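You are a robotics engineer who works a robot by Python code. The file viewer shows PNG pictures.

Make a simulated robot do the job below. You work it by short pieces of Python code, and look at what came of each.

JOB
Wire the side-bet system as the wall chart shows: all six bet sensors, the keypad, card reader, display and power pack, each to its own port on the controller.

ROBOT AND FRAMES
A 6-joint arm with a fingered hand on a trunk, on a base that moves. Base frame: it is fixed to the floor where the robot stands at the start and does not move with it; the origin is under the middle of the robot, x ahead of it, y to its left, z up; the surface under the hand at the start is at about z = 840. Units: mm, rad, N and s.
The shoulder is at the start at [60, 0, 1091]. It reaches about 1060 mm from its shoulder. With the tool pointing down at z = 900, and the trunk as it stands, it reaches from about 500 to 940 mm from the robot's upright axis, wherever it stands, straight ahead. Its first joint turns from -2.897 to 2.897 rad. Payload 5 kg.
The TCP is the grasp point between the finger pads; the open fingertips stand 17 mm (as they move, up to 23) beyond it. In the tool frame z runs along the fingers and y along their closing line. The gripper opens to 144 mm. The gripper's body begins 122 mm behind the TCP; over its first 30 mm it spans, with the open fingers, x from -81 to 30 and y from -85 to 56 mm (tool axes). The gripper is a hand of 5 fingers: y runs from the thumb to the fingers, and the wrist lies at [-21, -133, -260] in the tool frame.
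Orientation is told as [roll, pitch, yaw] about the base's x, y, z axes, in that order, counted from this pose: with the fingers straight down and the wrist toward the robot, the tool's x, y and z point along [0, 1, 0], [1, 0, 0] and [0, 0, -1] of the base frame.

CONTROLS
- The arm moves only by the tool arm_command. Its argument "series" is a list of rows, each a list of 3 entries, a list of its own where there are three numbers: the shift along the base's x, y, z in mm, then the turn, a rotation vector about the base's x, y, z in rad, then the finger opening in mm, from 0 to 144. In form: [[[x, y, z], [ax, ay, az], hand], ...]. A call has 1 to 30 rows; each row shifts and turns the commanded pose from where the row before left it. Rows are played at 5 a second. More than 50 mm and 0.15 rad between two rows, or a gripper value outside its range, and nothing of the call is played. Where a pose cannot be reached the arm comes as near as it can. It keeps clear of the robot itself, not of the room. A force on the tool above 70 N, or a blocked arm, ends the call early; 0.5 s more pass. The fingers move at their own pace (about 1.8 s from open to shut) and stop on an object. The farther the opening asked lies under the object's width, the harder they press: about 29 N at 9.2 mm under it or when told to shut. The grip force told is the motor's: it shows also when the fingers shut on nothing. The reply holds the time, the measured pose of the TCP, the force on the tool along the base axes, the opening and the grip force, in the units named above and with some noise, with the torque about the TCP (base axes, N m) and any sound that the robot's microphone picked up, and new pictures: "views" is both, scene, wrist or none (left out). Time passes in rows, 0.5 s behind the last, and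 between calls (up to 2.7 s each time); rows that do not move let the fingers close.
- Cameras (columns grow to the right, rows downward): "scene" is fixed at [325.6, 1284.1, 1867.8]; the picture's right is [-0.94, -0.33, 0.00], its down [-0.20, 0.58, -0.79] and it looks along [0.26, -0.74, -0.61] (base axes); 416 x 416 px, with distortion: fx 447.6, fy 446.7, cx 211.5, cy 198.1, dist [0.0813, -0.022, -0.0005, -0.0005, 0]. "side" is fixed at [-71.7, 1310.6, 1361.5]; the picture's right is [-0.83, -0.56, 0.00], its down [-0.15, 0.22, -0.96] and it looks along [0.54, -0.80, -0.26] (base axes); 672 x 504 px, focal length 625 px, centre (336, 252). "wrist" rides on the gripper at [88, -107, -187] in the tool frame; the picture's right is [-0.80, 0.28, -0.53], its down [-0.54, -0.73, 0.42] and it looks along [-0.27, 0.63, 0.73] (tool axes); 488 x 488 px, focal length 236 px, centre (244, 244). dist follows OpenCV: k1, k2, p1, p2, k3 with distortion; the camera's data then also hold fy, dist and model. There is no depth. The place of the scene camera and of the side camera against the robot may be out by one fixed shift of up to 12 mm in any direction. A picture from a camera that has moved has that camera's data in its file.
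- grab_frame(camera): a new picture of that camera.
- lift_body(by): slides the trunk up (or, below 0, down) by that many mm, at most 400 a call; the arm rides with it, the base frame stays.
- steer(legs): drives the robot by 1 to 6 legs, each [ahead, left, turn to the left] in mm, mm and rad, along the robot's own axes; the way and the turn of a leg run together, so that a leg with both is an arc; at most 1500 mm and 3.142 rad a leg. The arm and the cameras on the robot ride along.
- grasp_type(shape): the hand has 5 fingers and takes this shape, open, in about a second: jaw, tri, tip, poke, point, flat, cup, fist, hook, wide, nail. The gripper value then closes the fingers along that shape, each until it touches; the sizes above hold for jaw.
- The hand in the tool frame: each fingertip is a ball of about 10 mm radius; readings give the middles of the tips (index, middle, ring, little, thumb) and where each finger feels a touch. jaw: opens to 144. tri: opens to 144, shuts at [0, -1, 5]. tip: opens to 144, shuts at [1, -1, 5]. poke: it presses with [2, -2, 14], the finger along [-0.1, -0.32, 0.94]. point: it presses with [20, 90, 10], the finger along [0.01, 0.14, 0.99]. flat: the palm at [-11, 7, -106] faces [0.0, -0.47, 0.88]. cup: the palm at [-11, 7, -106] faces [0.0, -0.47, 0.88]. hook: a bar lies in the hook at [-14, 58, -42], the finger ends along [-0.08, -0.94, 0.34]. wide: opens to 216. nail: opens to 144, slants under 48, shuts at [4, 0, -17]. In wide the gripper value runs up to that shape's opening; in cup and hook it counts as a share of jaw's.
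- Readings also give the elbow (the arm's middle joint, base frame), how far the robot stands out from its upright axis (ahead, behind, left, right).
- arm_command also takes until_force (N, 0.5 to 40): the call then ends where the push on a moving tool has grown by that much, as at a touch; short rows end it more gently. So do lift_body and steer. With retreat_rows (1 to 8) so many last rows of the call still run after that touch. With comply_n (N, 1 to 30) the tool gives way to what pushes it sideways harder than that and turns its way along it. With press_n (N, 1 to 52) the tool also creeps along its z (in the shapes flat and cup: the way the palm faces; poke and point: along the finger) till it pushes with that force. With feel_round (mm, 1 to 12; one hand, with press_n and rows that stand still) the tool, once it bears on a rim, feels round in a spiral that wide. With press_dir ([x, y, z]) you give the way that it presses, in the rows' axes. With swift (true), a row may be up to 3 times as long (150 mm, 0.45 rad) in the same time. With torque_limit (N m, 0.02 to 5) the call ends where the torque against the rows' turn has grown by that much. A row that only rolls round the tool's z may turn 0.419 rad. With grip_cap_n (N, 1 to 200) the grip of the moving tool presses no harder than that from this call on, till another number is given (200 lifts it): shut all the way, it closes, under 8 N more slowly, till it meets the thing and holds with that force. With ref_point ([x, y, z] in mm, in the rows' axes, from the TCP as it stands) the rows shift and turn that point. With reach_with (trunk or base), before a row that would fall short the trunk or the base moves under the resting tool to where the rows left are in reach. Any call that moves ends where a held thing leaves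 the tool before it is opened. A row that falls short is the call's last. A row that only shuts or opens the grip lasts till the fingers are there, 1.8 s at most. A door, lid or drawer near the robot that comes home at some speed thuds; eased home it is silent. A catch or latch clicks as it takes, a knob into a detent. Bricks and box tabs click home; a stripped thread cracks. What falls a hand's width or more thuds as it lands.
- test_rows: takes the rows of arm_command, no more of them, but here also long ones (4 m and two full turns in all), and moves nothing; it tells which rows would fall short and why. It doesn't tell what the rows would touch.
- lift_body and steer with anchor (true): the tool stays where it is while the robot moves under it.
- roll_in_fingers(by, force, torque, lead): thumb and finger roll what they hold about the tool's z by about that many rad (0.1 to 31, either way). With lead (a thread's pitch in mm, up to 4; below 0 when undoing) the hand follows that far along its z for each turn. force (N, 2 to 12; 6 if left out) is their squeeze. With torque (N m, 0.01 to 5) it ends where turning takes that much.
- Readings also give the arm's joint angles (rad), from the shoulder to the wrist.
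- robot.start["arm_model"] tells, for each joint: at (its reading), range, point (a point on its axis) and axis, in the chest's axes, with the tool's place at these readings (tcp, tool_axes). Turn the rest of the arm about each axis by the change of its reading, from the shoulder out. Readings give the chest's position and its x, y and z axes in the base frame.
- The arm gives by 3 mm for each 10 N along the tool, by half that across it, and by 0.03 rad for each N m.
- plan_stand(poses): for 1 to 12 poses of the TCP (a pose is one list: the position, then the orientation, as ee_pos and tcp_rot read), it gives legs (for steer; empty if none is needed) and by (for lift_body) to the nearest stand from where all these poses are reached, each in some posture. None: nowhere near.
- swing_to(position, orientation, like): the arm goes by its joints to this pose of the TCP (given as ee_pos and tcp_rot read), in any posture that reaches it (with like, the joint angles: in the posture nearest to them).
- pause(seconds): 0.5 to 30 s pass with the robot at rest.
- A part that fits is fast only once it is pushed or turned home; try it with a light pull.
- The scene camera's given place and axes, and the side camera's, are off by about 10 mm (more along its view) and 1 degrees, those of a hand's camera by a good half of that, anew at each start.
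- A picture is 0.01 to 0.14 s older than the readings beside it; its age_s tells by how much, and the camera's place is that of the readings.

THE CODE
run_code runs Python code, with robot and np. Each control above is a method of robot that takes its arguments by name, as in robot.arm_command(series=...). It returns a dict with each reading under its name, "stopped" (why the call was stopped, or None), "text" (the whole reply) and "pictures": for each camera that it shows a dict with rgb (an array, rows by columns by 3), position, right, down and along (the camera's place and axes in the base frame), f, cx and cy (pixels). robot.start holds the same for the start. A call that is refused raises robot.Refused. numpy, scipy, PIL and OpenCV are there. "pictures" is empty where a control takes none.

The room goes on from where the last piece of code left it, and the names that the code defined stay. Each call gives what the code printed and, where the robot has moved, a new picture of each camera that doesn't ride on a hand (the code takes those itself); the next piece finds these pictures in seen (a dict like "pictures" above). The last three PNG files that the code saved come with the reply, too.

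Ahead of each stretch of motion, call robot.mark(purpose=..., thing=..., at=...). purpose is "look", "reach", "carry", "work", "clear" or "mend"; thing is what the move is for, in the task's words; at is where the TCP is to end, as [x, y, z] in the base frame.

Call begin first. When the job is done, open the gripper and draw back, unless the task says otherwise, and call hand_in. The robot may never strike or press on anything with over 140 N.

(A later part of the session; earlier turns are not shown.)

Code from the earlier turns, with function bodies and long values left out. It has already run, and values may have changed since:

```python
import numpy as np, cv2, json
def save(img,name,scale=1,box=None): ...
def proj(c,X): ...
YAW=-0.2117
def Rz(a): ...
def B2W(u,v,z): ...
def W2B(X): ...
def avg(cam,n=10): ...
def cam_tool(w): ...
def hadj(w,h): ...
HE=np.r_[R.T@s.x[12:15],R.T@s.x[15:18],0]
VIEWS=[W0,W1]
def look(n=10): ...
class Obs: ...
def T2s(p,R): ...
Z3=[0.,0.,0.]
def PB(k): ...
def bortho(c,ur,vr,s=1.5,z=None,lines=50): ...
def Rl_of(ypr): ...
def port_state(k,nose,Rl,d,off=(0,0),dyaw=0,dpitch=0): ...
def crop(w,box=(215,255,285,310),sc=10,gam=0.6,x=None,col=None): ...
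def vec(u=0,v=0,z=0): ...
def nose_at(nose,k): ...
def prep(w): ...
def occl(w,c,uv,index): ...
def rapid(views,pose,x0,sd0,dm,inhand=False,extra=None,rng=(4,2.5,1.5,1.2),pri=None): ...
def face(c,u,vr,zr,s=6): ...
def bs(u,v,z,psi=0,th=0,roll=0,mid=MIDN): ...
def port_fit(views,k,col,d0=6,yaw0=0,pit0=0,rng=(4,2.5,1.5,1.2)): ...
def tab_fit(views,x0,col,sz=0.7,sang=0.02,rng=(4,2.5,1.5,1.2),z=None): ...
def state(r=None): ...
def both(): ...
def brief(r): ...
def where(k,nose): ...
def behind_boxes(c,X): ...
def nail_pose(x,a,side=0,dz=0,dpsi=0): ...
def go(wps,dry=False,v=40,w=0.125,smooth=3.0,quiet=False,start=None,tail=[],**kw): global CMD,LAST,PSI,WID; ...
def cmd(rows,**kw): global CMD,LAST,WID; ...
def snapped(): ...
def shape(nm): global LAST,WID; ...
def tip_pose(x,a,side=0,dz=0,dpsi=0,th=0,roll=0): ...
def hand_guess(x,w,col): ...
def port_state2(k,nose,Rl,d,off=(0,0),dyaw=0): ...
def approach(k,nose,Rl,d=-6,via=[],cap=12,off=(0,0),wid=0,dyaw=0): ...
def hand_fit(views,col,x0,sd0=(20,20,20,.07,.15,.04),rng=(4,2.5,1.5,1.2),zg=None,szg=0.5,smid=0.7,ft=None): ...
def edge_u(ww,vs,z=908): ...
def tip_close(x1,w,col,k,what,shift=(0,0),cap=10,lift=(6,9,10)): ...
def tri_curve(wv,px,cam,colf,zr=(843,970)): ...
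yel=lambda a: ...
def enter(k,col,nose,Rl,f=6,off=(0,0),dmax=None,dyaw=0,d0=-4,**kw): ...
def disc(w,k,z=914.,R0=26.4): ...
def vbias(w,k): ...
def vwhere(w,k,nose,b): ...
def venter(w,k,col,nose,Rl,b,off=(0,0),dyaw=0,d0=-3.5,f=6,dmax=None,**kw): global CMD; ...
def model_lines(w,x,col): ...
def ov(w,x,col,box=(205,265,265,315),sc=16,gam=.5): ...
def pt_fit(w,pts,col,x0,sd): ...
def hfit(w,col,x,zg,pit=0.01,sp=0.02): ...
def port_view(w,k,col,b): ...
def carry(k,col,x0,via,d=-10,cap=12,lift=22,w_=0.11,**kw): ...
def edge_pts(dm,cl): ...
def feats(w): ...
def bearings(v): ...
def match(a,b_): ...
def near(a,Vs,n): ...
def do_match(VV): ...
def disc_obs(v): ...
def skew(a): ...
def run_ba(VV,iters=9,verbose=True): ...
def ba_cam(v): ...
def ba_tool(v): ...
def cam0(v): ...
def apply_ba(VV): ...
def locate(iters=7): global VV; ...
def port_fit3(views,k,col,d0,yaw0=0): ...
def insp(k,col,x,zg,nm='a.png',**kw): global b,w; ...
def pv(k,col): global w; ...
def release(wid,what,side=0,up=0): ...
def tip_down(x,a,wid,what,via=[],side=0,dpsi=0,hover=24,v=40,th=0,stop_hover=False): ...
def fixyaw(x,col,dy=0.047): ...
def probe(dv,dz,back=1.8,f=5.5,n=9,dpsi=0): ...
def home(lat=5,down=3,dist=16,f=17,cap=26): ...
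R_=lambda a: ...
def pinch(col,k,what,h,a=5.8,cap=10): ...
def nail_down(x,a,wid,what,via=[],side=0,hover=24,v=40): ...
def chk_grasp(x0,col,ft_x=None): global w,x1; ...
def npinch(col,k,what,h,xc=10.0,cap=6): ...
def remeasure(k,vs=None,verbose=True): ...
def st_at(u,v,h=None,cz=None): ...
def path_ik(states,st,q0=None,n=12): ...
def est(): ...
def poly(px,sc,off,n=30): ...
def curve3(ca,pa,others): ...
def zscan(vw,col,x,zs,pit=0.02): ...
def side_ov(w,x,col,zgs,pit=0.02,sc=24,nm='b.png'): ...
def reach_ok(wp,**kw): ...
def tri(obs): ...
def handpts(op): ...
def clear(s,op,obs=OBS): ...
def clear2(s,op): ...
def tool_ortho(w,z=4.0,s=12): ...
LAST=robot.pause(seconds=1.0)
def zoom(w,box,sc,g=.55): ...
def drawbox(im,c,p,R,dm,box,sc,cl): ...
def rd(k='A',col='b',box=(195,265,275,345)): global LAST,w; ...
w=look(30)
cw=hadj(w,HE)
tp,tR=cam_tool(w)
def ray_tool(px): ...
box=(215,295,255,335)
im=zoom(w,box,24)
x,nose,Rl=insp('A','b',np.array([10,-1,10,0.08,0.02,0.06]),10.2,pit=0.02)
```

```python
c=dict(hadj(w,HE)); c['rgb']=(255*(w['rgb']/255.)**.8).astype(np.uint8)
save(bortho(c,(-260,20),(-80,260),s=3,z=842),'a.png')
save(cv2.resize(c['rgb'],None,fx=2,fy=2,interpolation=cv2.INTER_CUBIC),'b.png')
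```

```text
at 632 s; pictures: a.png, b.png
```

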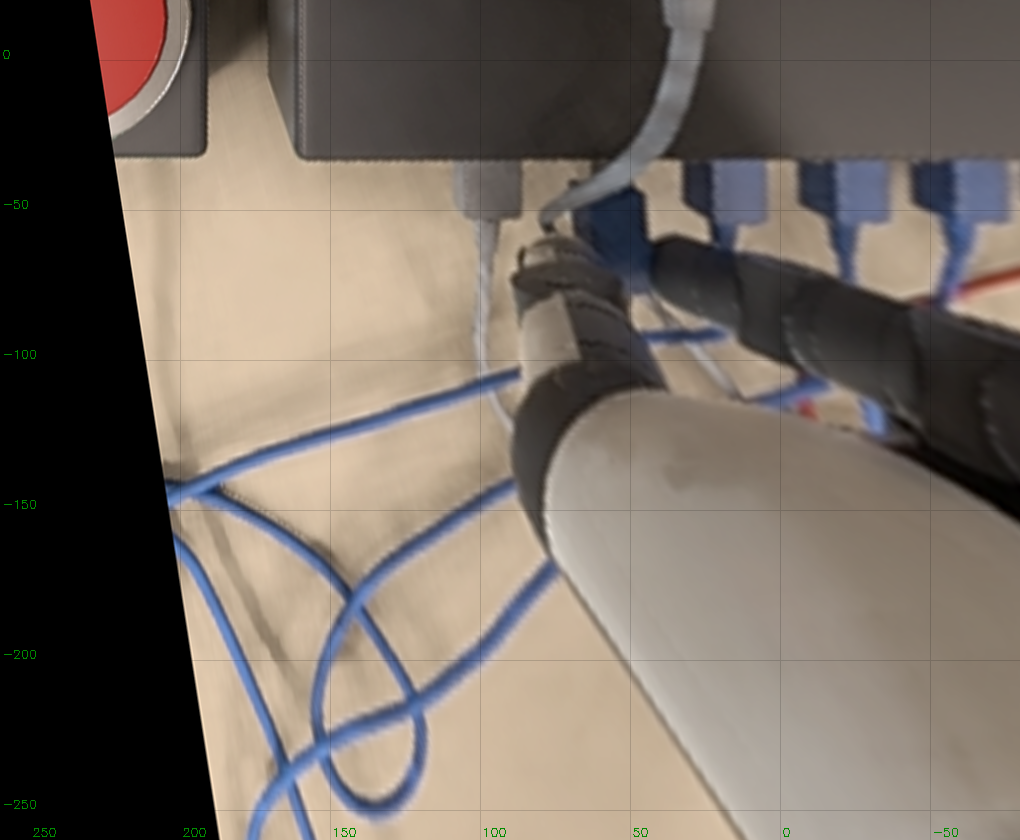

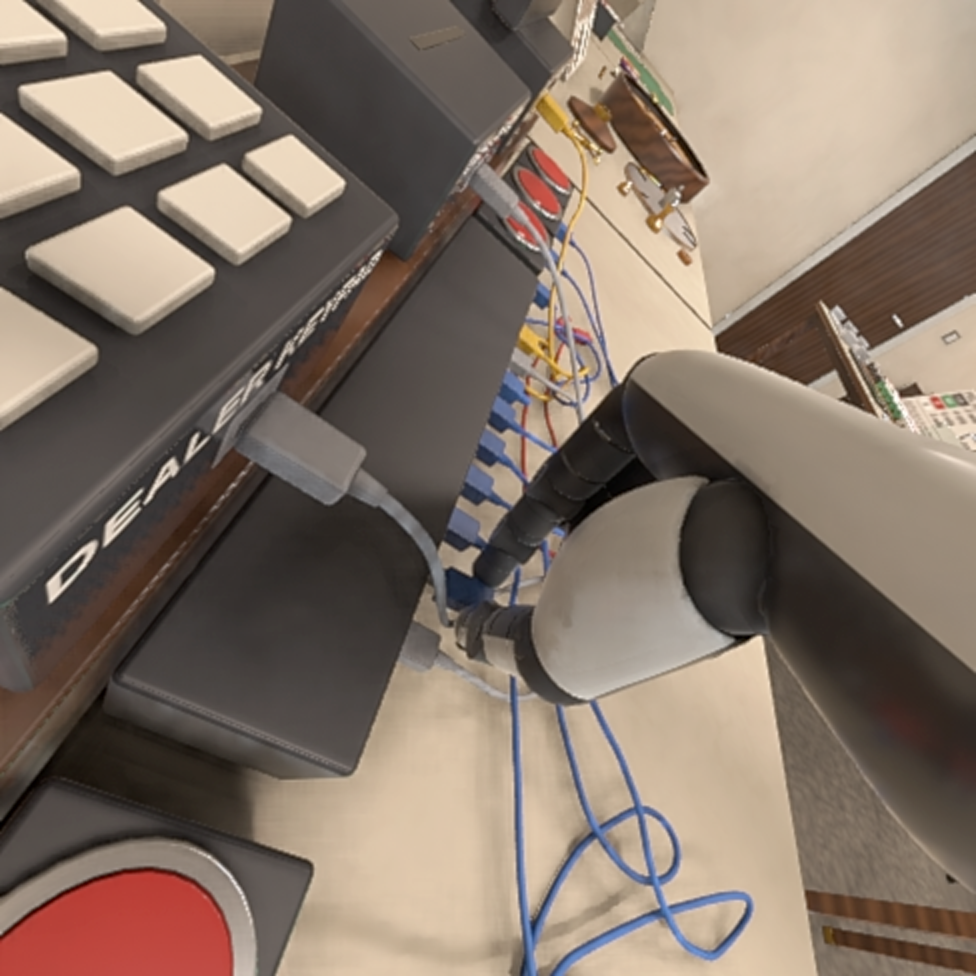

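```python
s_=est(); print(s_[:3],np.degrees(s_[3:]), both()[:3])
ps=s_[3]
T0=(-57,160,857,ps,0.015,-0.055)
print(clear(T0,20))
robot.mark(purpose='mend',thing='blue plug for port A (rest it to grip it higher)',at=[float(q) for q in B2W(*T0[:3])])
go([(-76,77,897,ps,-0.05,-0.055,0,12),(-77,115,904,ps,-0.02,-0.055,0,25),(-68,157,893,ps,0.0,-0.055,0,25),(-57,160,864,ps,0.015,-0.055,0,12)],smooth=2,grip_cap_n=13)
w=look(); locate(); c=dict(hadj(w,HE)); c['rgb']=(255*(w['rgb']/255.)**.7).astype(np.uint8)
save(bortho(c,(-150,0),(80,240),s=5,z=846),'a.png'); save(zoom(w,(180,240,300,360),8),'b.png')
```

```text
[-46.84  77.08 891.04] [-1.58 -3.61 -3.34] [-46.84  77.08 891.04]
{'shelf': 107.2, 'S1': 122.8, 'PP': 121.2}
rows 11 ikerr 0.0 margins [2.56 1.59 0.94 1.7  1.41 1.62] min|j6| 1.37 maxstep 0.05 end [ 0.16  0.36  0.    1.63 -1.16  1.37  1.38]
t 634.8 pos [-56.2 164.  863.6] F [-0.6  0.3  0.1] T [-0.01 -0.    0.03] w 6.8 g 13.1 tips [0.6, 14.2, 5.8] [-2.7, -16.9, 4.0]
   > touch: [[0.0, 7.1, 6.3], -, -, -, [-0.4, -8.2, 4.8]]
   err [0.72 2.47 0.58] [-0.2 -0.4  0.2]
   located [-55.93 161.89 864.73] corr [ 0.89 -0.18 -0.43] sd [0.13 0.4  0.2 ]
at 635 s; pictures: scene, side, a.png, b.png
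```

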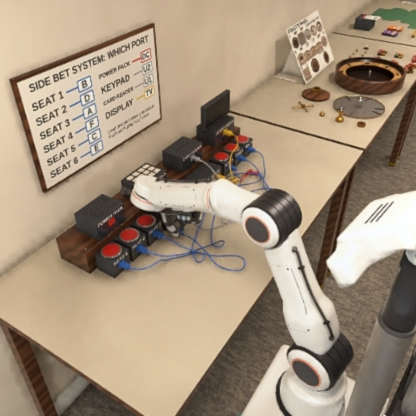

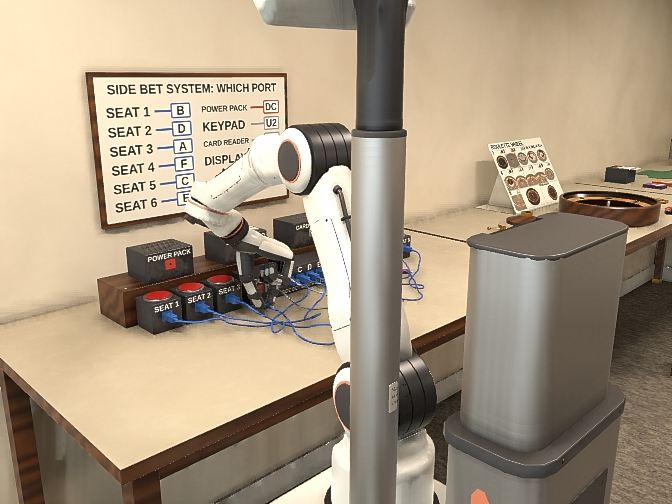

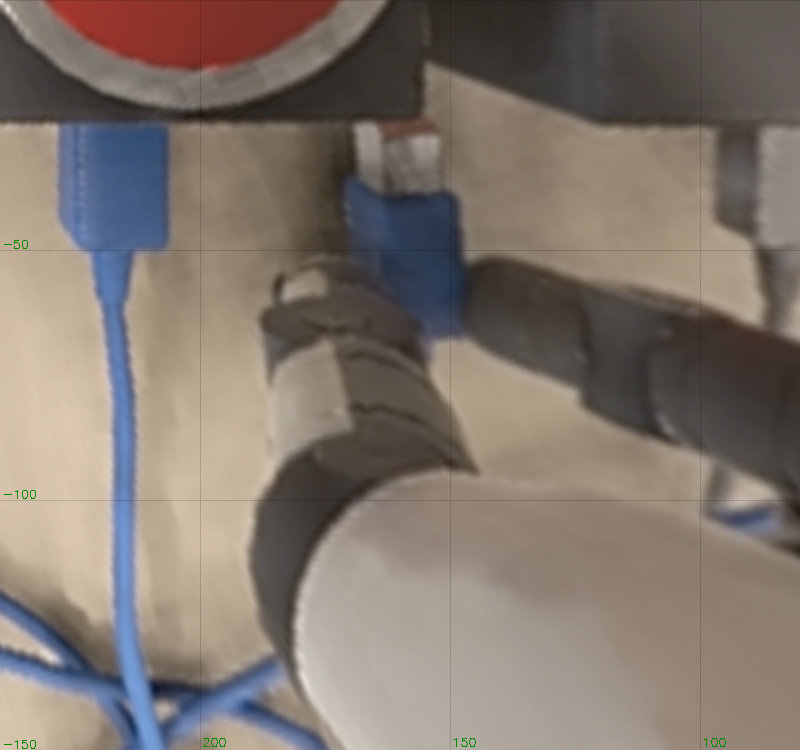

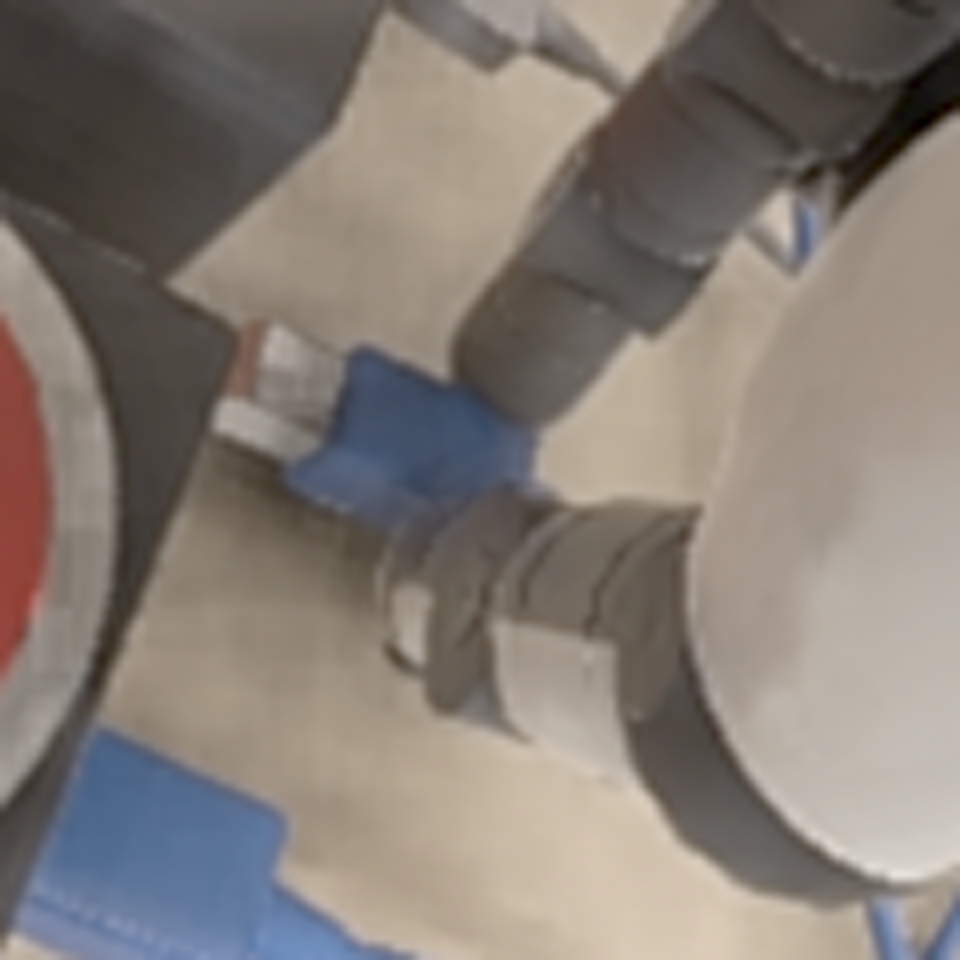

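```python
print(len(VIEWS))
sel=[]
for i,v in enumerate(VIEWS):
    if 'r' not in v: continue
    r=v['r']
    p=v['rgb'][286:298,226:238].reshape(-1,3).mean(0)
    if r['gripper_width']<13 and r['grip_force']>5 and p[2]>p[0]+12:
        s=W2B(np.array(r['ee_pos'])); sel.append((i,r['time'],s))
print(len(sel)); print([(i,round(t),s.round().tolist()) for i,t,s in sel])
tiles=[]
last=-99
for i,t,s in sel:
    front=(s[0]<-49 and s[2]<930) or s[2]>900
    if not front: continue
    im=zoom(VIEWS[i],(200,268,250,308),4); cv2.putText(im,'%d t%d v%d'%(i,t,s[1]),(2,12),0,0.45,(0,255,0),1); tiles.append(im)
tiles=tiles[-36:]
while len(tiles)%6: tiles.append(np.zeros_like(tiles[0]))
save(np.vstack([np.hstack(tiles[j:j+6]) for j in range(0,len(tiles),6)]),'a.png')
```

```text
190
48
[(60, 185, [-95.0, 13.0, 883.0]), (61, 188, [-86.0, -234.0, 886.0]), (76, 236, [-51.0, -87.0, 885.0]), (77, 238, [-42.0, -90.0, 886.0]), (78, 240, [-41.0, -88.0, 888.0]), (79, 241, [-41.0, -88.0, 887.0]), (80, 244, [-36.0, -85.0, 887.0]), (84, 258, [-51.0, -55.0, 884.0]), (85, 260, [-42.0, -54.0, 887.0]), (86, 262, [-41.0, -53.0, 887.0]), (87, 264, [-40.0, -49.0, 886.0]), (88, 266, [-40.0, -52.0, 888.0]), (89, 268, [-37.0, -50.0, 888.0]), (93, 286, [-55.0, -396.0, 885.0]), (94, 288, [-43.0, -393.0, 885.0]), (95, 291, [-36.0, -395.0, 886.0]), (128, 418, [-51.0, 306.0, 886.0]), (129, 419, [-44.0, 304.0, 884.0]), (130, 422, [-36.0, 304.0, 887.0]), (131, 424, [-37.0, 307.0, 884.0]), (139, 474, [-151.0, -19.0, 945.0]), (140, 476, [-54.0, -22.0, 884.0]), (141, 479, [-41.0, -20.0, 886.0]), (142, 481, [-38.0, -17.0, 886.0]), (147, 501, [-329.0, -299.0, 939.0]), (148, 508, [-87.0, 13.0, 938.0]), (149, 510, [-58.0, 12.0, 886.0]), (150, 513, [-38.0, 11.0, 885.0]), (153, 539, [-85.0, 34.0, 955.0]), (154, 544, [-54.0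, 46.0, 886.0]), (155, 546, [-42.0, 46.0, 885.0]), (156, 549, [-36.0, 48.0, 887.0]), (160, 569, [-81.0, 99.0, 964.0]), (161, 571, [-52.0, 75.0, 884.0]), (162, 573, [-75.0, 48.0, 943.0]), (163, 576, [-51.0, 77.0, 884.0]), (164, 578, [-41.0, 77.0, 886.0]), (165, 580, [-42.0, 80.0, 887.0]), (166, 583, [-50.0, 228.0, 885.0]), (167, 586, [-36.0, 227.0, 886.0]), (174, 607, [60.0, 528.0, 860.0]), (177, 612, [50.0, 533.0, 858.0]), (178, 619, [-69.0, 55.0, 949.0]), (179, 622, [-52.0, 79.0, 886.0]), (186, 632, [-47.0, 78.0, 890.0]), (187, 632, [-47.0, 78.0, 890.0]), (188, 632, [-47.0, 78.0, 890.0]), (189, 635, [-56.0, 164.0, 864.0])]
at 635 s; pictures: a.png
```

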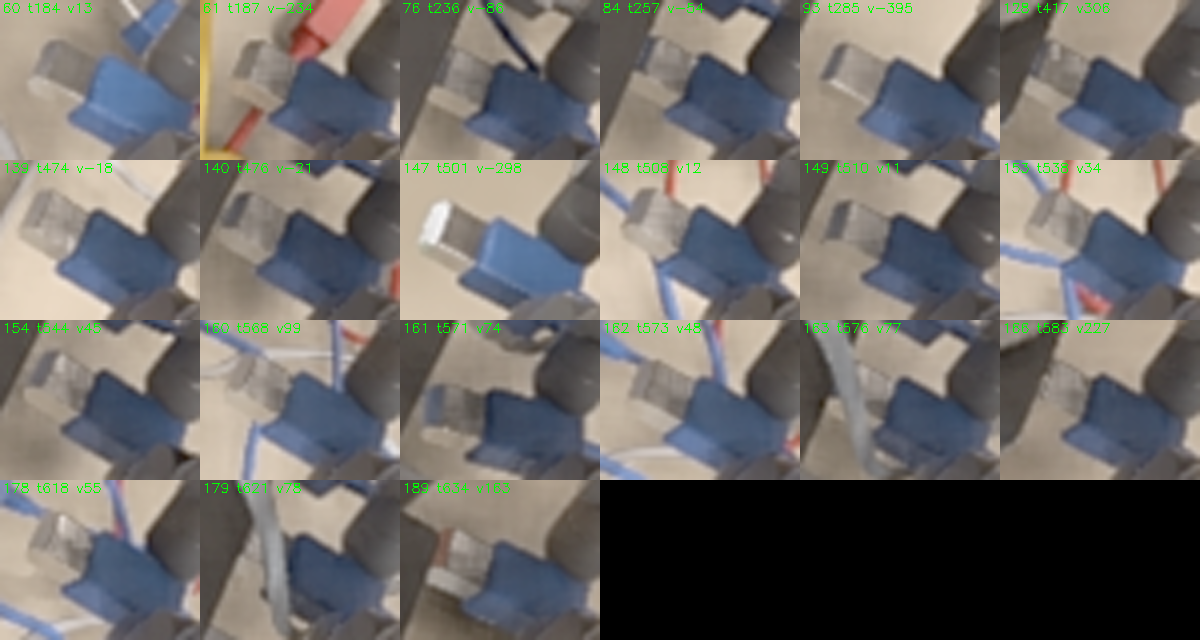

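```python
cmd([[vec(0,0,-2.5),Z3,0.]]*2+[[vec(0,0,-1.2),Z3,0.]]*6,until_force=2.5)
w=look(); locate()
```

```text
t 636.3 pos [-58.5 161.7 859.3] F [0.1 0.2 0.4] T [-0.03  0.   -0.01] w 6.9 g 12.9 tips [0.6, 14.2, 5.8] [-2.7, -16.9, 4.0]
   > touch: [[0.5, 7.2, 5.9], -, -, -, [-2.3, -7.8, 4.9]]
   > stopped in row 5: the force on the tool changed by as much as was asked; the commanded pose now lies on the row's line, as far along as the tool got
   located [-57.16 160.84 859.42] corr [-0.75 -0.24 -0.22] sd [0.12 0.31 0.18]
at 636 s; pictures: scene, side
```

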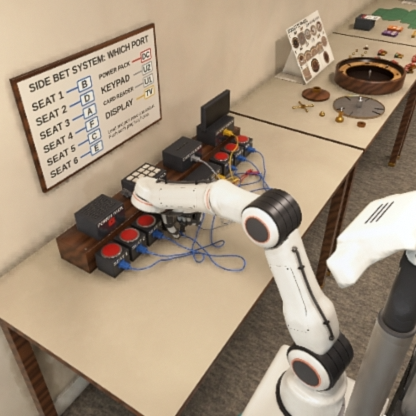

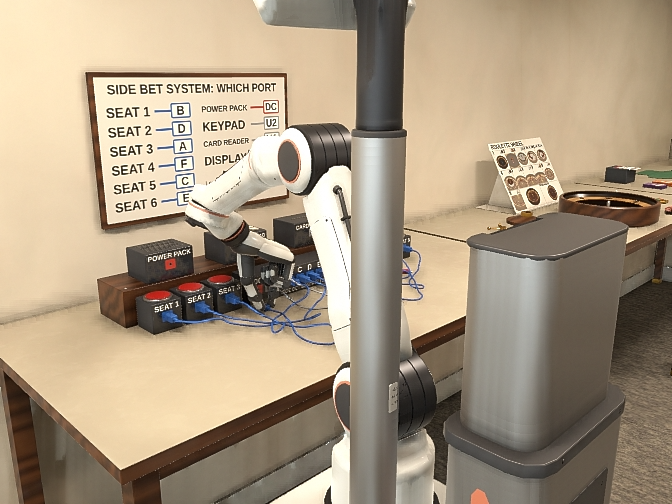

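```python
cmd([[Z3,Z3,0.]]*3+[[Z3,Z3,19.]],press_n=2,grip_cap_n=10)
w=look(); locate(); tp,tR=cam_tool(w); pc=W2B(tp+tR@x[:3])
x1,im=tab_fit([w],(pc[0],pc[1],0.0),'b',sz=0.3,rng=(3,2,1.5,1.2)); h=hand_guess(x1,w,'b'); ft=LAST['fingertips']
print('  in tool',h[:3],np.degrees(h[3:]).round(1),'a',round(13.4-h[0]+(ft[0][0]+ft[4][0])/2,1),ft[0],ft[4],np.degrees(T2s(tp,tR)[3:]))
save(im,'a.png'); save(zoom(w,(195,255,275,345),10),'b.png')
```

```text
t 638.4 pos [-58.3 162.9 858.9] F [-0.3 -1.2  2.8] T [ 0.06  0.   -0.01] w 23.7 g 0.1 tips [1.5, 20.8, 5.5] [0.4, -22.4, 4.8]
   > mean force: [-0.05, -0.49, 1.97]
   > touch: [-, -, -, -, [4.4, -26.7, 17.1]]
   located [-58.1  161.67 859.4 ] corr [ 1.55 -0.55 -0.3 ] sd [0.12 0.3  0.17]
b table [-48.37 162.8  848.04] psi -8.8 p/r [-0.1  0. ] sd [0.23 0.24 0.3 ] c 0.13 63
  in tool [ 9.58 -1.97 11.38] [-7.1  0.8  2.8] a 4.8 [1.5, 20.8, 5.5] [0.4, -22.4, 4.8] [-1.66  0.57 -2.81]
at 638 s; pictures: scene, side, a.png, b.png
```

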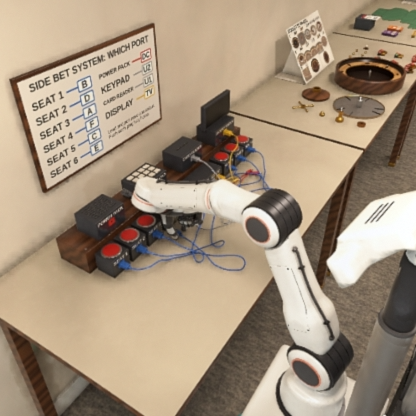

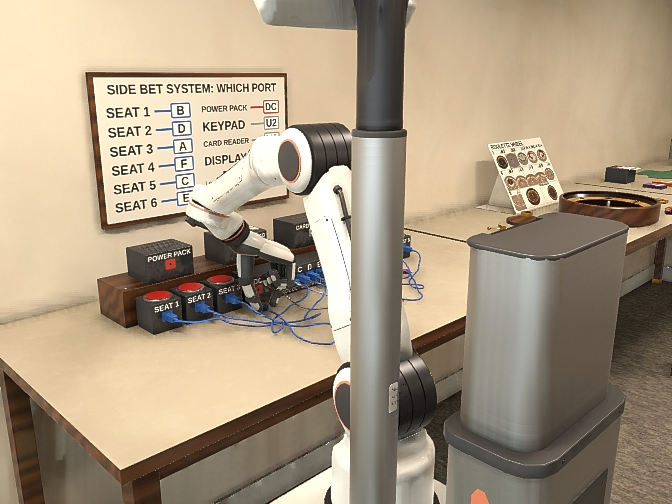

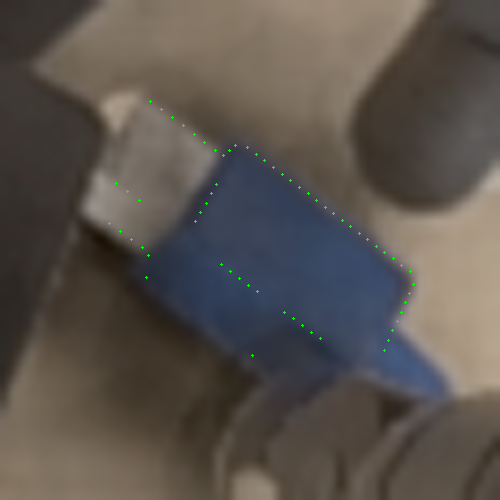

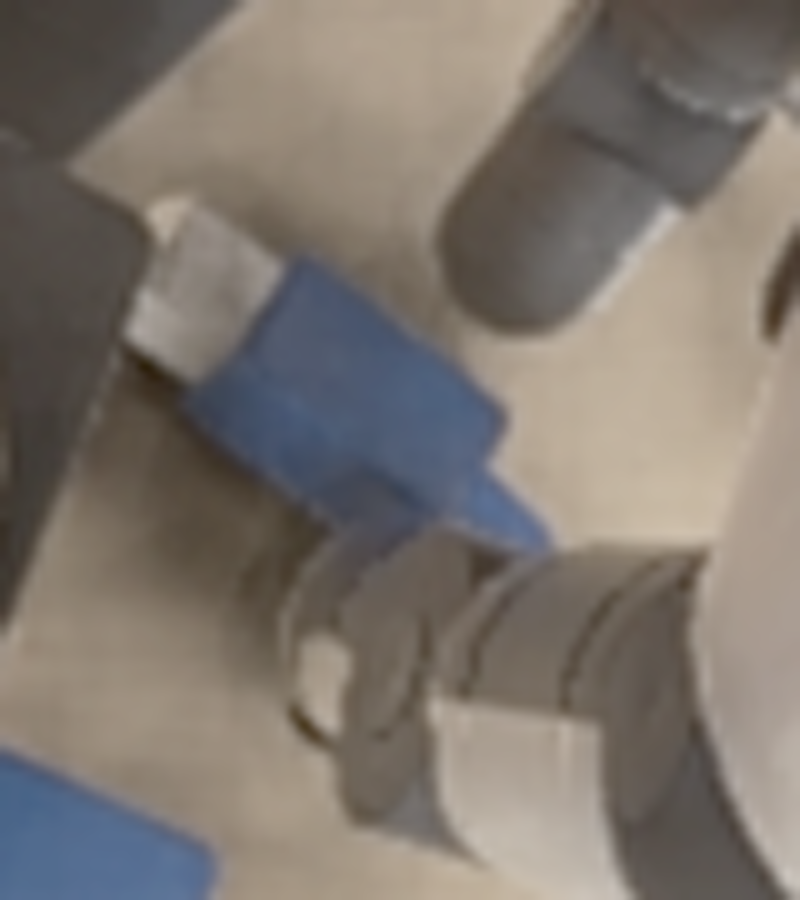

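```python
robot.mark(purpose='mend',thing='blue plug for port A (higher grip)',at=[float(q) for q in B2W(-57.5,163.4,862)])
cmd([[vec(0.2,0.6,2.0),[0,0,-0.04],19.],[vec(0.3,1.0,1.1),[0,0,-0.07],19.],[Z3,Z3,19.]])
w=look(); locate(); tp,tR=cam_tool(w)
x1,im=tab_fit([w],x1[[0,1,3]],'b',sz=0.3,rng=(3,2,1.5,1.2)); h=hand_guess(x1,w,'b'); ft=LAST['fingertips']
print('  in tool',h[:3],np.degrees(h[3:]).round(1),'a',round(13.4-h[0]+(ft[0][0]+ft[4][0])/2,1),ft[0],ft[4],np.degrees(T2s(tp,tR)[3:]))
save(im,'a.png')
```

```text
t 640.0 pos [-57.6 163.6 862. ] F [ 0.3 -0.5 -0.1] T [ 0.03 -0.03  0.02] w 19.6 g 0.0 tips [0.8, 20.1, 5.1] [0.1, -20.9, 3.9]
   located [-57.72 161.75 861.98] corr [-0.53  0.11  0.96] sd [0.12 0.31 0.18]
b table [-48.46 161.14 848.02] psi -9.1 p/r [-0.1  0.1] sd [0.24 0.23 0.3 ] c 0.08 62
  in tool [ 9.1  -1.36 14.  ] [-1.5  0.6  3.1] a 4.8 [0.8, 20.1, 5.1] [0.1, -20.9, 3.9] [-7.6   0.63 -3.01]
at 640 s; pictures: scene, side, a.png
```

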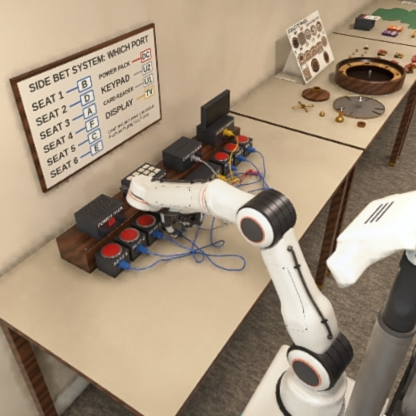

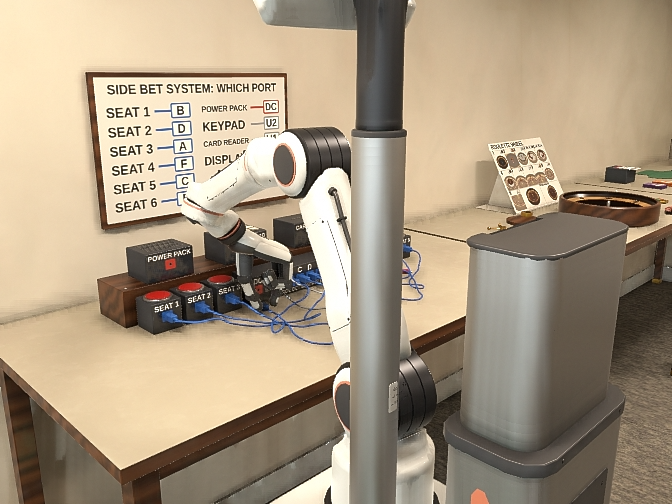

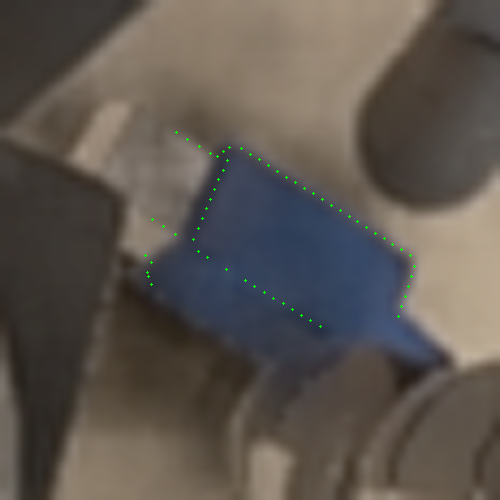

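```python
save(zoom(w,(150,150,330,300),6,.6),'a.png')
S_=avg('side',12); save(cv2.resize((255*(S_['rgb'][230:330,220:340]/255.)**.7).astype(np.uint8),None,fx=8,fy=8,interpolation=cv2.INTER_CUBIC),'b.png')
im=zoom(w,(150,150,330,300),6,.6); cw=hadj(w,HE)
for kk in('A',):
    P=PB(kk); pts=np.array([B2W(P[0]+du,P[1]+dv,P[2]+dz) for du,dv,dz in[(0,0,0),(-39,0,0)]])
    q=(proj(cw,pts)-[150,150]+.5)*6; cv2.line(im,tuple(q[0].astype(int)),tuple(q[1].astype(int)),(0,255,0),1)
save(im,'a.png')
```

```text
at 640 s; pictures: b.png, a.png
```

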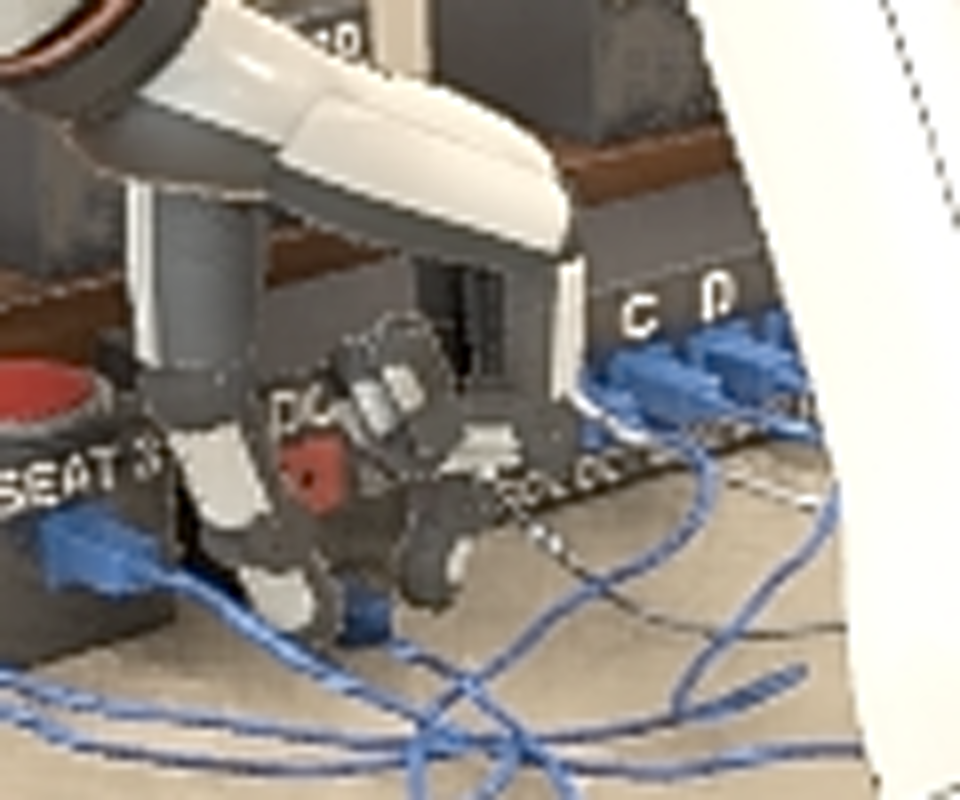

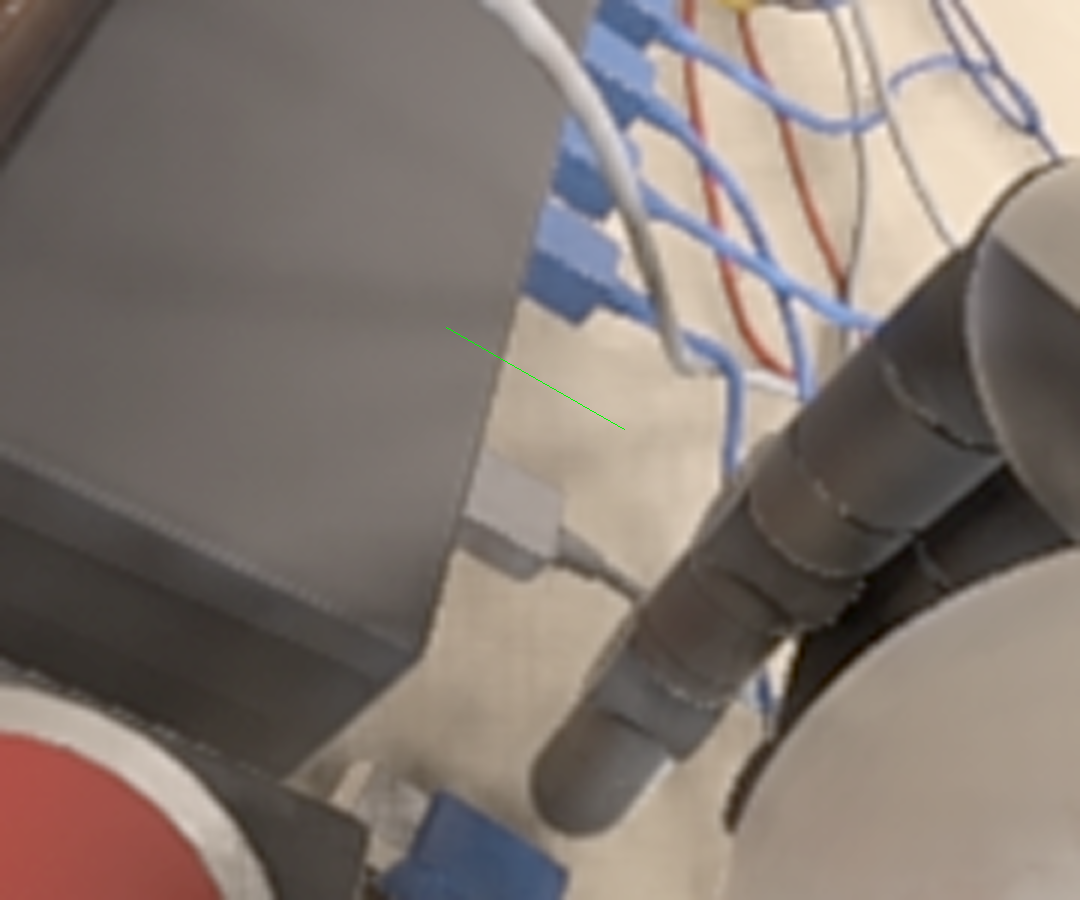

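```python
t=[zoom(VIEWS[i],(170,220,290,340),4,.6) for i in(160,161,162,163,178,179)]
for im,i in zip(t,(160,161,162,163,178,179)): cv2.putText(im,'%d %s'%(i,W2B(cam_tool(VIEWS[i])[0]).round()),(4,16),0,0.5,(0,255,0),1)
save(np.vstack([np.hstack(t[:3]),np.hstack(t[3:])]),'a.png')
save(cv2.resize((255*(w['rgb']/255.)**.7).astype(np.uint8),None,fx=2,fy=2,interpolation=cv2.INTER_CUBIC),'b.png')
```

```text
at 640 s; pictures: a.png, b.png
```

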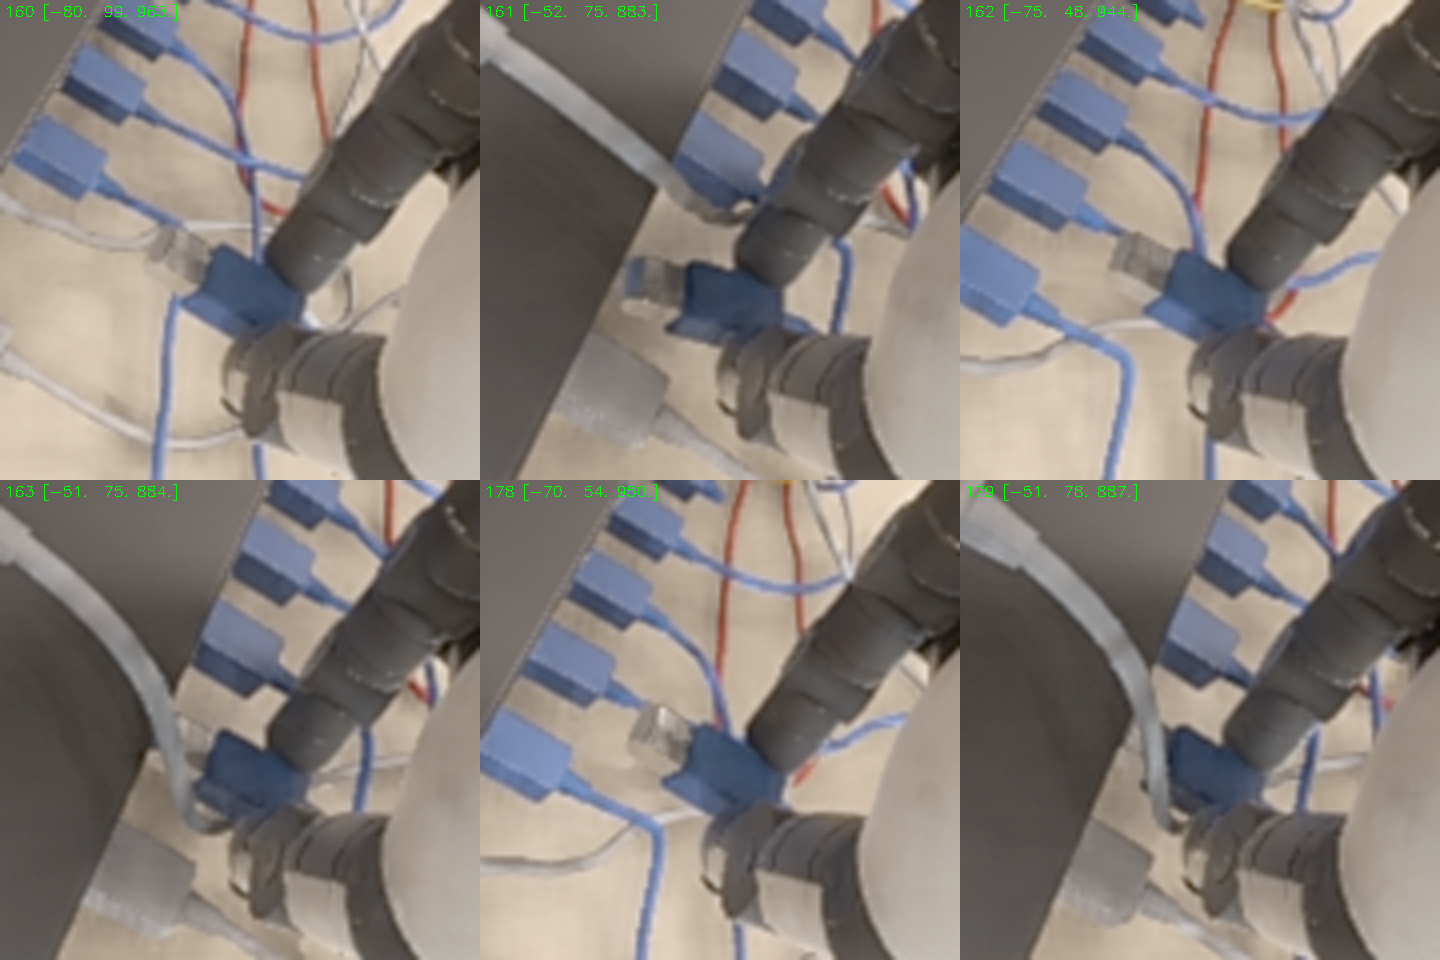

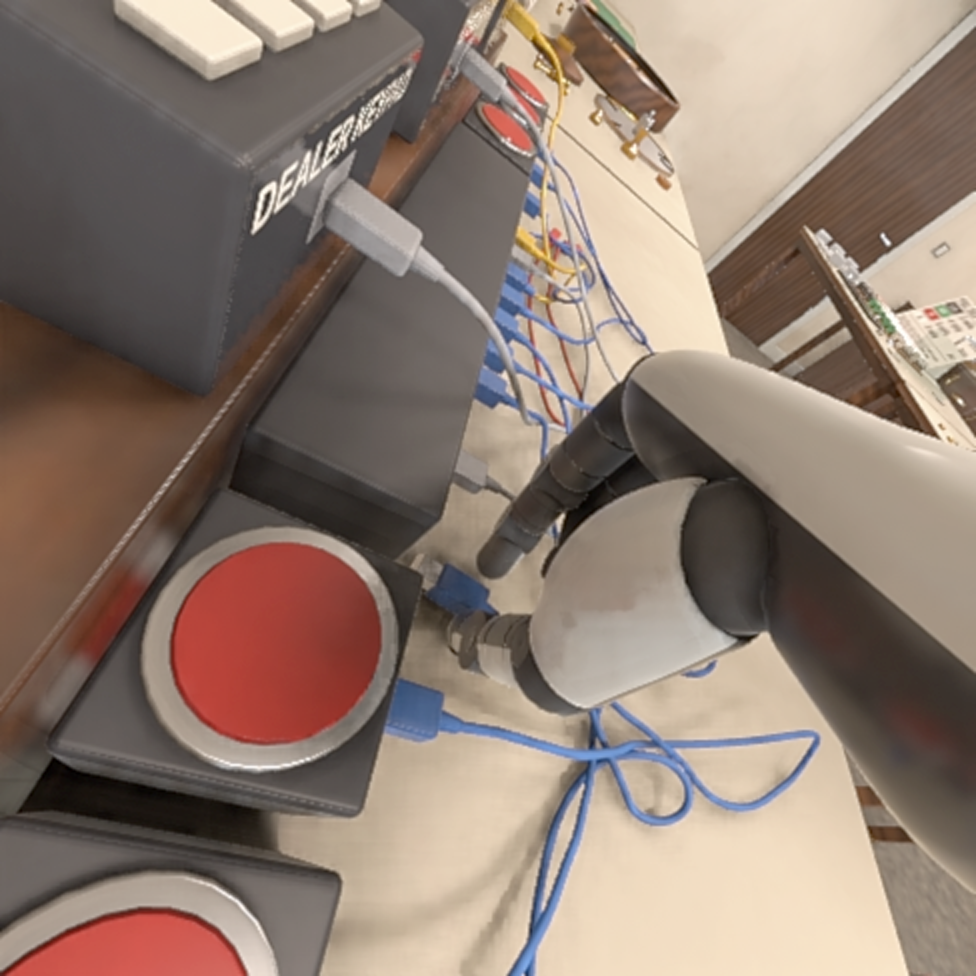

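```python
cmd([[Z3,Z3,0.]],grip_cap_n=11)
w=look(); locate(); tp,tR=cam_tool(w)
x1,im=tab_fit([w],x1[[0,1,3]],'b',sz=0.3,rng=(3,2,1.5,1.2)); h=hand_guess(x1,w,'b'); ft=LAST['fingertips']
print('  in tool',h[:3],np.degrees(h[3:]).round(1),'a',round(13.4-h[0]+(ft[0][0]+ft[4][0])/2,1),ft[0],ft[4],np.degrees(T2s(tp,tR)[3:]))
save(zoom(w,(195,255,275,345),10),'b.png')
```

```text
t 641.3 pos [-57.6 163.7 862.1] F [-0.4 -0.6  1. ] T [ 0.   -0.01  0.01] w 11.4 g 11.0 tips [0.2, 14.6, 4.9] [-0.3, -16.6, 3.9]
   > mean force: [0.11, 0.15, 0.37]
   > touch: [[1.2, 7.8, 8.9], -, -, -, [-1.7, -7.8, 7.0]]
   located [-57.52 161.31 861.79] corr [-0.23 -0.41  0.74] sd [0.1  0.16 0.13]
b table [-47.76 159.76 848.05] psi -13.2 p/r [0.3 0.1] sd [0.28 0.3  0.3 ] c 0.18 49
  in tool [ 9.72 -0.5  13.85] [-5.6  1.3  3. ] a 3.6 [0.2, 14.6, 4.9] [-0.3, -16.6, 3.9] [-7.65  0.66 -3.06]
at 641 s; pictures: scene, side, b.png
```

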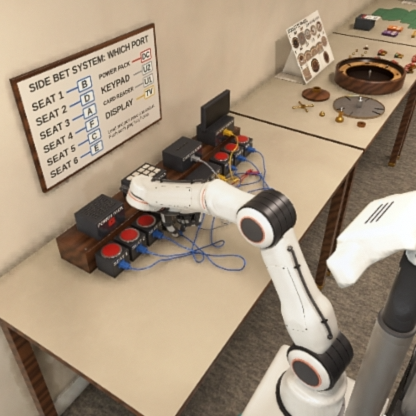

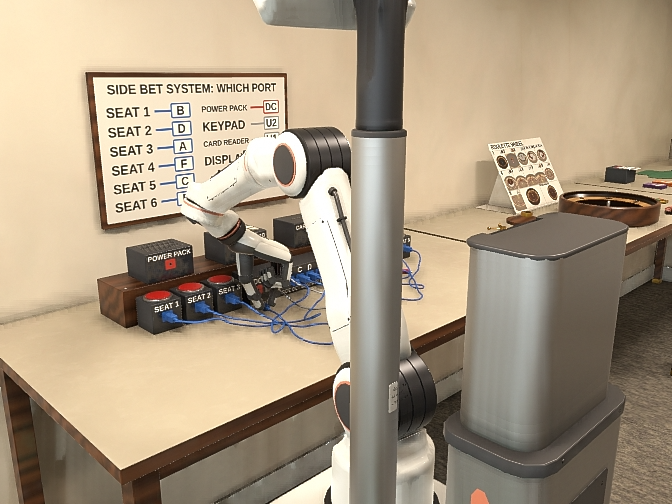

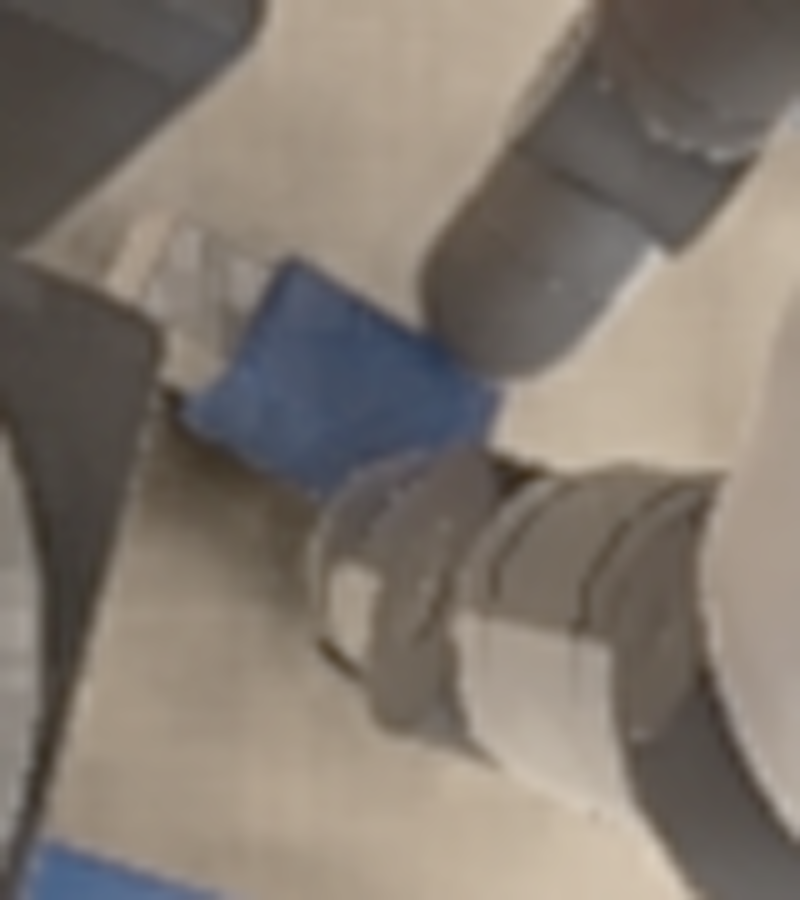

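```python
robot.mark(purpose='carry',thing='blue plug to port A',at=[float(q) for q in B2W(-50,77,890)])
cmd([[vec(-1,0,3),Z3,0.],[vec(-3,0,6),Z3,0.]],grip_cap_n=13)
w=look(); locate()
x,nose,Rl,im=hfit(w,'b',np.array([9.5,-0.6,14.2,-0.05,0.015,0.055]),14.2,pit=0.015,sp=0.06)
save(np.hstack([ov(w,x,'b',(202,262,262,322),10),zoom(w,(202,262,262,322),10)]),'a.png')
```

```text
t 642.2 pos [-62.7 163.1 869.2] F [0.7 0.  0.3] T [0.01 0.   0.06] w 11.3 g 13.2 tips [0.2, 14.6, 4.9] [-0.3, -16.6, 3.9]
   > touch: [[1.1, 9.3, 7.9], -, -, -, [-0.5, -7.5, 6.6]]
   located [-62.41 161.49 870.19] corr [ 0.96 -0.11 -0.04] sd [0.11 0.21 0.15]
inhand [ 9.2  -0.3  13.81] ypr [ 1.6 -1.7  4.3] sd [1.1 1.8 1.6] nose [34.58 -1.01 13.04] c 0.19 87
at 642 s; pictures: scene, side, a.png
```

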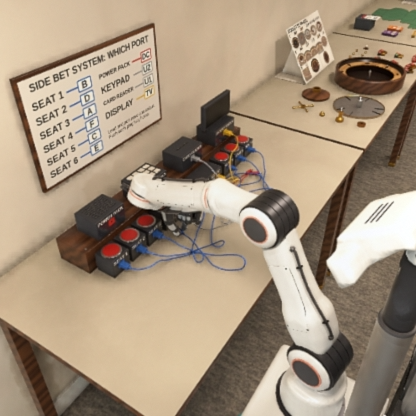

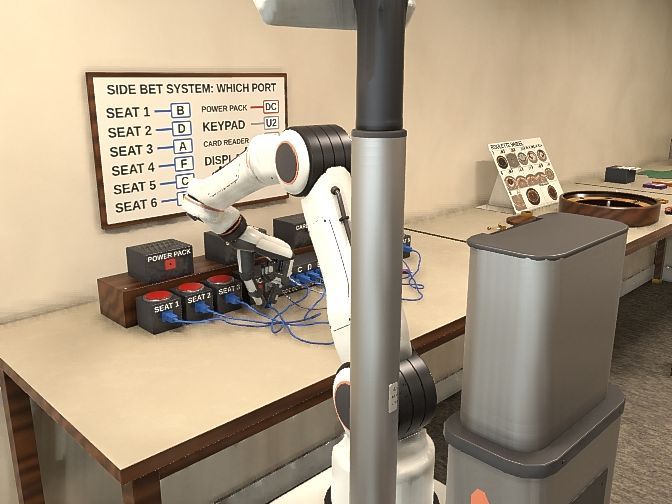

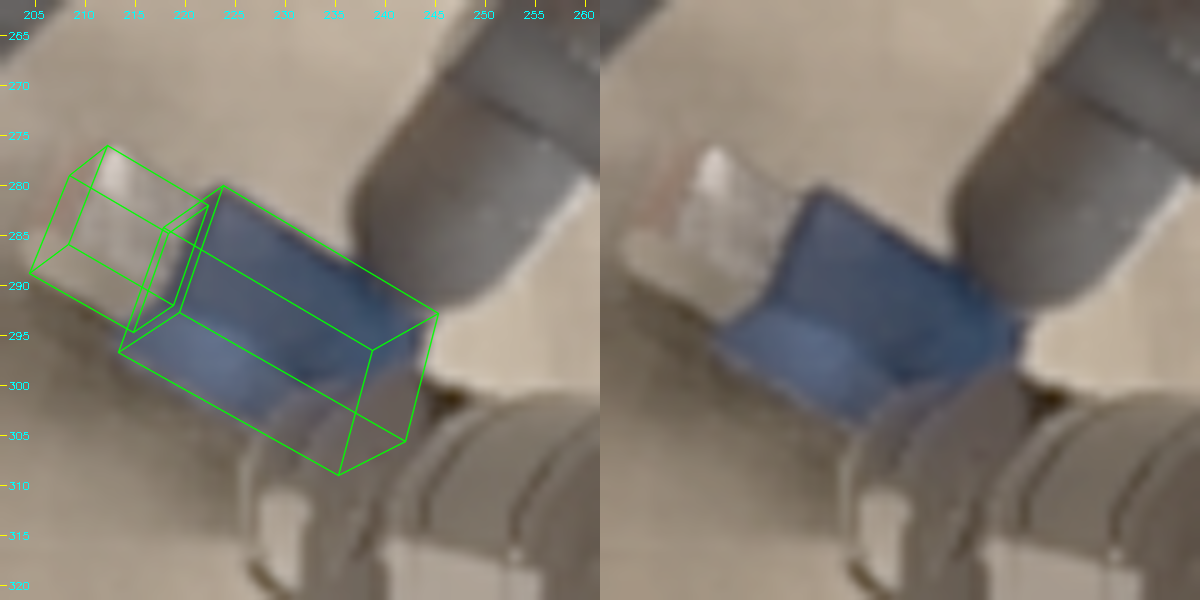

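```python
x=np.array([9.4,-0.4,14.3,0.0,0.015,0.055]); Rl=Rl_of(x[3:]); nose=x[:3]+Rl[:,0]*25.4
E=port_state('A',nose,Rl,-8,(0.4,0.4)); print(E[:3],np.degrees(E[3:]))
a3=E[3:]; s_=est()
go([(-76,158,895,s_[3]*0.7,a3[1],a3[2],0,25),(-82,125,911,s_[3]*0.3,a3[1],a3[2],0,30),(-80,70,911,*a3,0,30),(-60,61,908,*a3,0,20),(-51,63,904,*a3,0,12),(-51,74,896,*a3,0,10),(*E,0,8)],smooth=2,grip_cap_n=13)
x,nose,Rl=insp('A','b',x,14.3,pit=0.015)
save(zoom(w,(190,255,280,345),10),'b.png')
```

```text
[-50.56  78.62 890.02] [-0.    0.86 -3.15]
rows 11 ikerr 0.0 margins [2.53 1.66 0.95 1.69 1.38 1.62] min|j6| 1.31 maxstep 0.05 end [ 0.3   0.4   0.    1.51 -1.12  1.31  1.22]
t 645.1 pos [-50.1  80.6 890.5] F [-0.7  0.8 -0.7] T [ 0.03 -0.    0.03] w 11.3 g 12.6 tips [0.2, 14.6, 4.9] [-0.3, -16.6, 3.9]
   > touch: [[0.8, 9.2, 7.8], -, -, -, [-1.7, -7.0, 7.2]]
   err [ 1.27 -0.38  0.46] [-0.1  0.3  0.1]
   located [-49.42  78.53 890.76] corr [-0.44  1.57  0.68] sd [0.1  0.12 0.12]
inhand [ 9.21 -0.26 14.4 ] ypr [-1.2  1.   4.3] sd [1.  1.1 1.4] nose [34.6   0.26 14.84] c 0.13 80
   nose [-6.98 -0.38  1.19] plug ypr [-1.2 -0.2  1.2] hand [-0.1  1.1 -3.1]
at 645 s; pictures: scene, side, a.png, b.png
```

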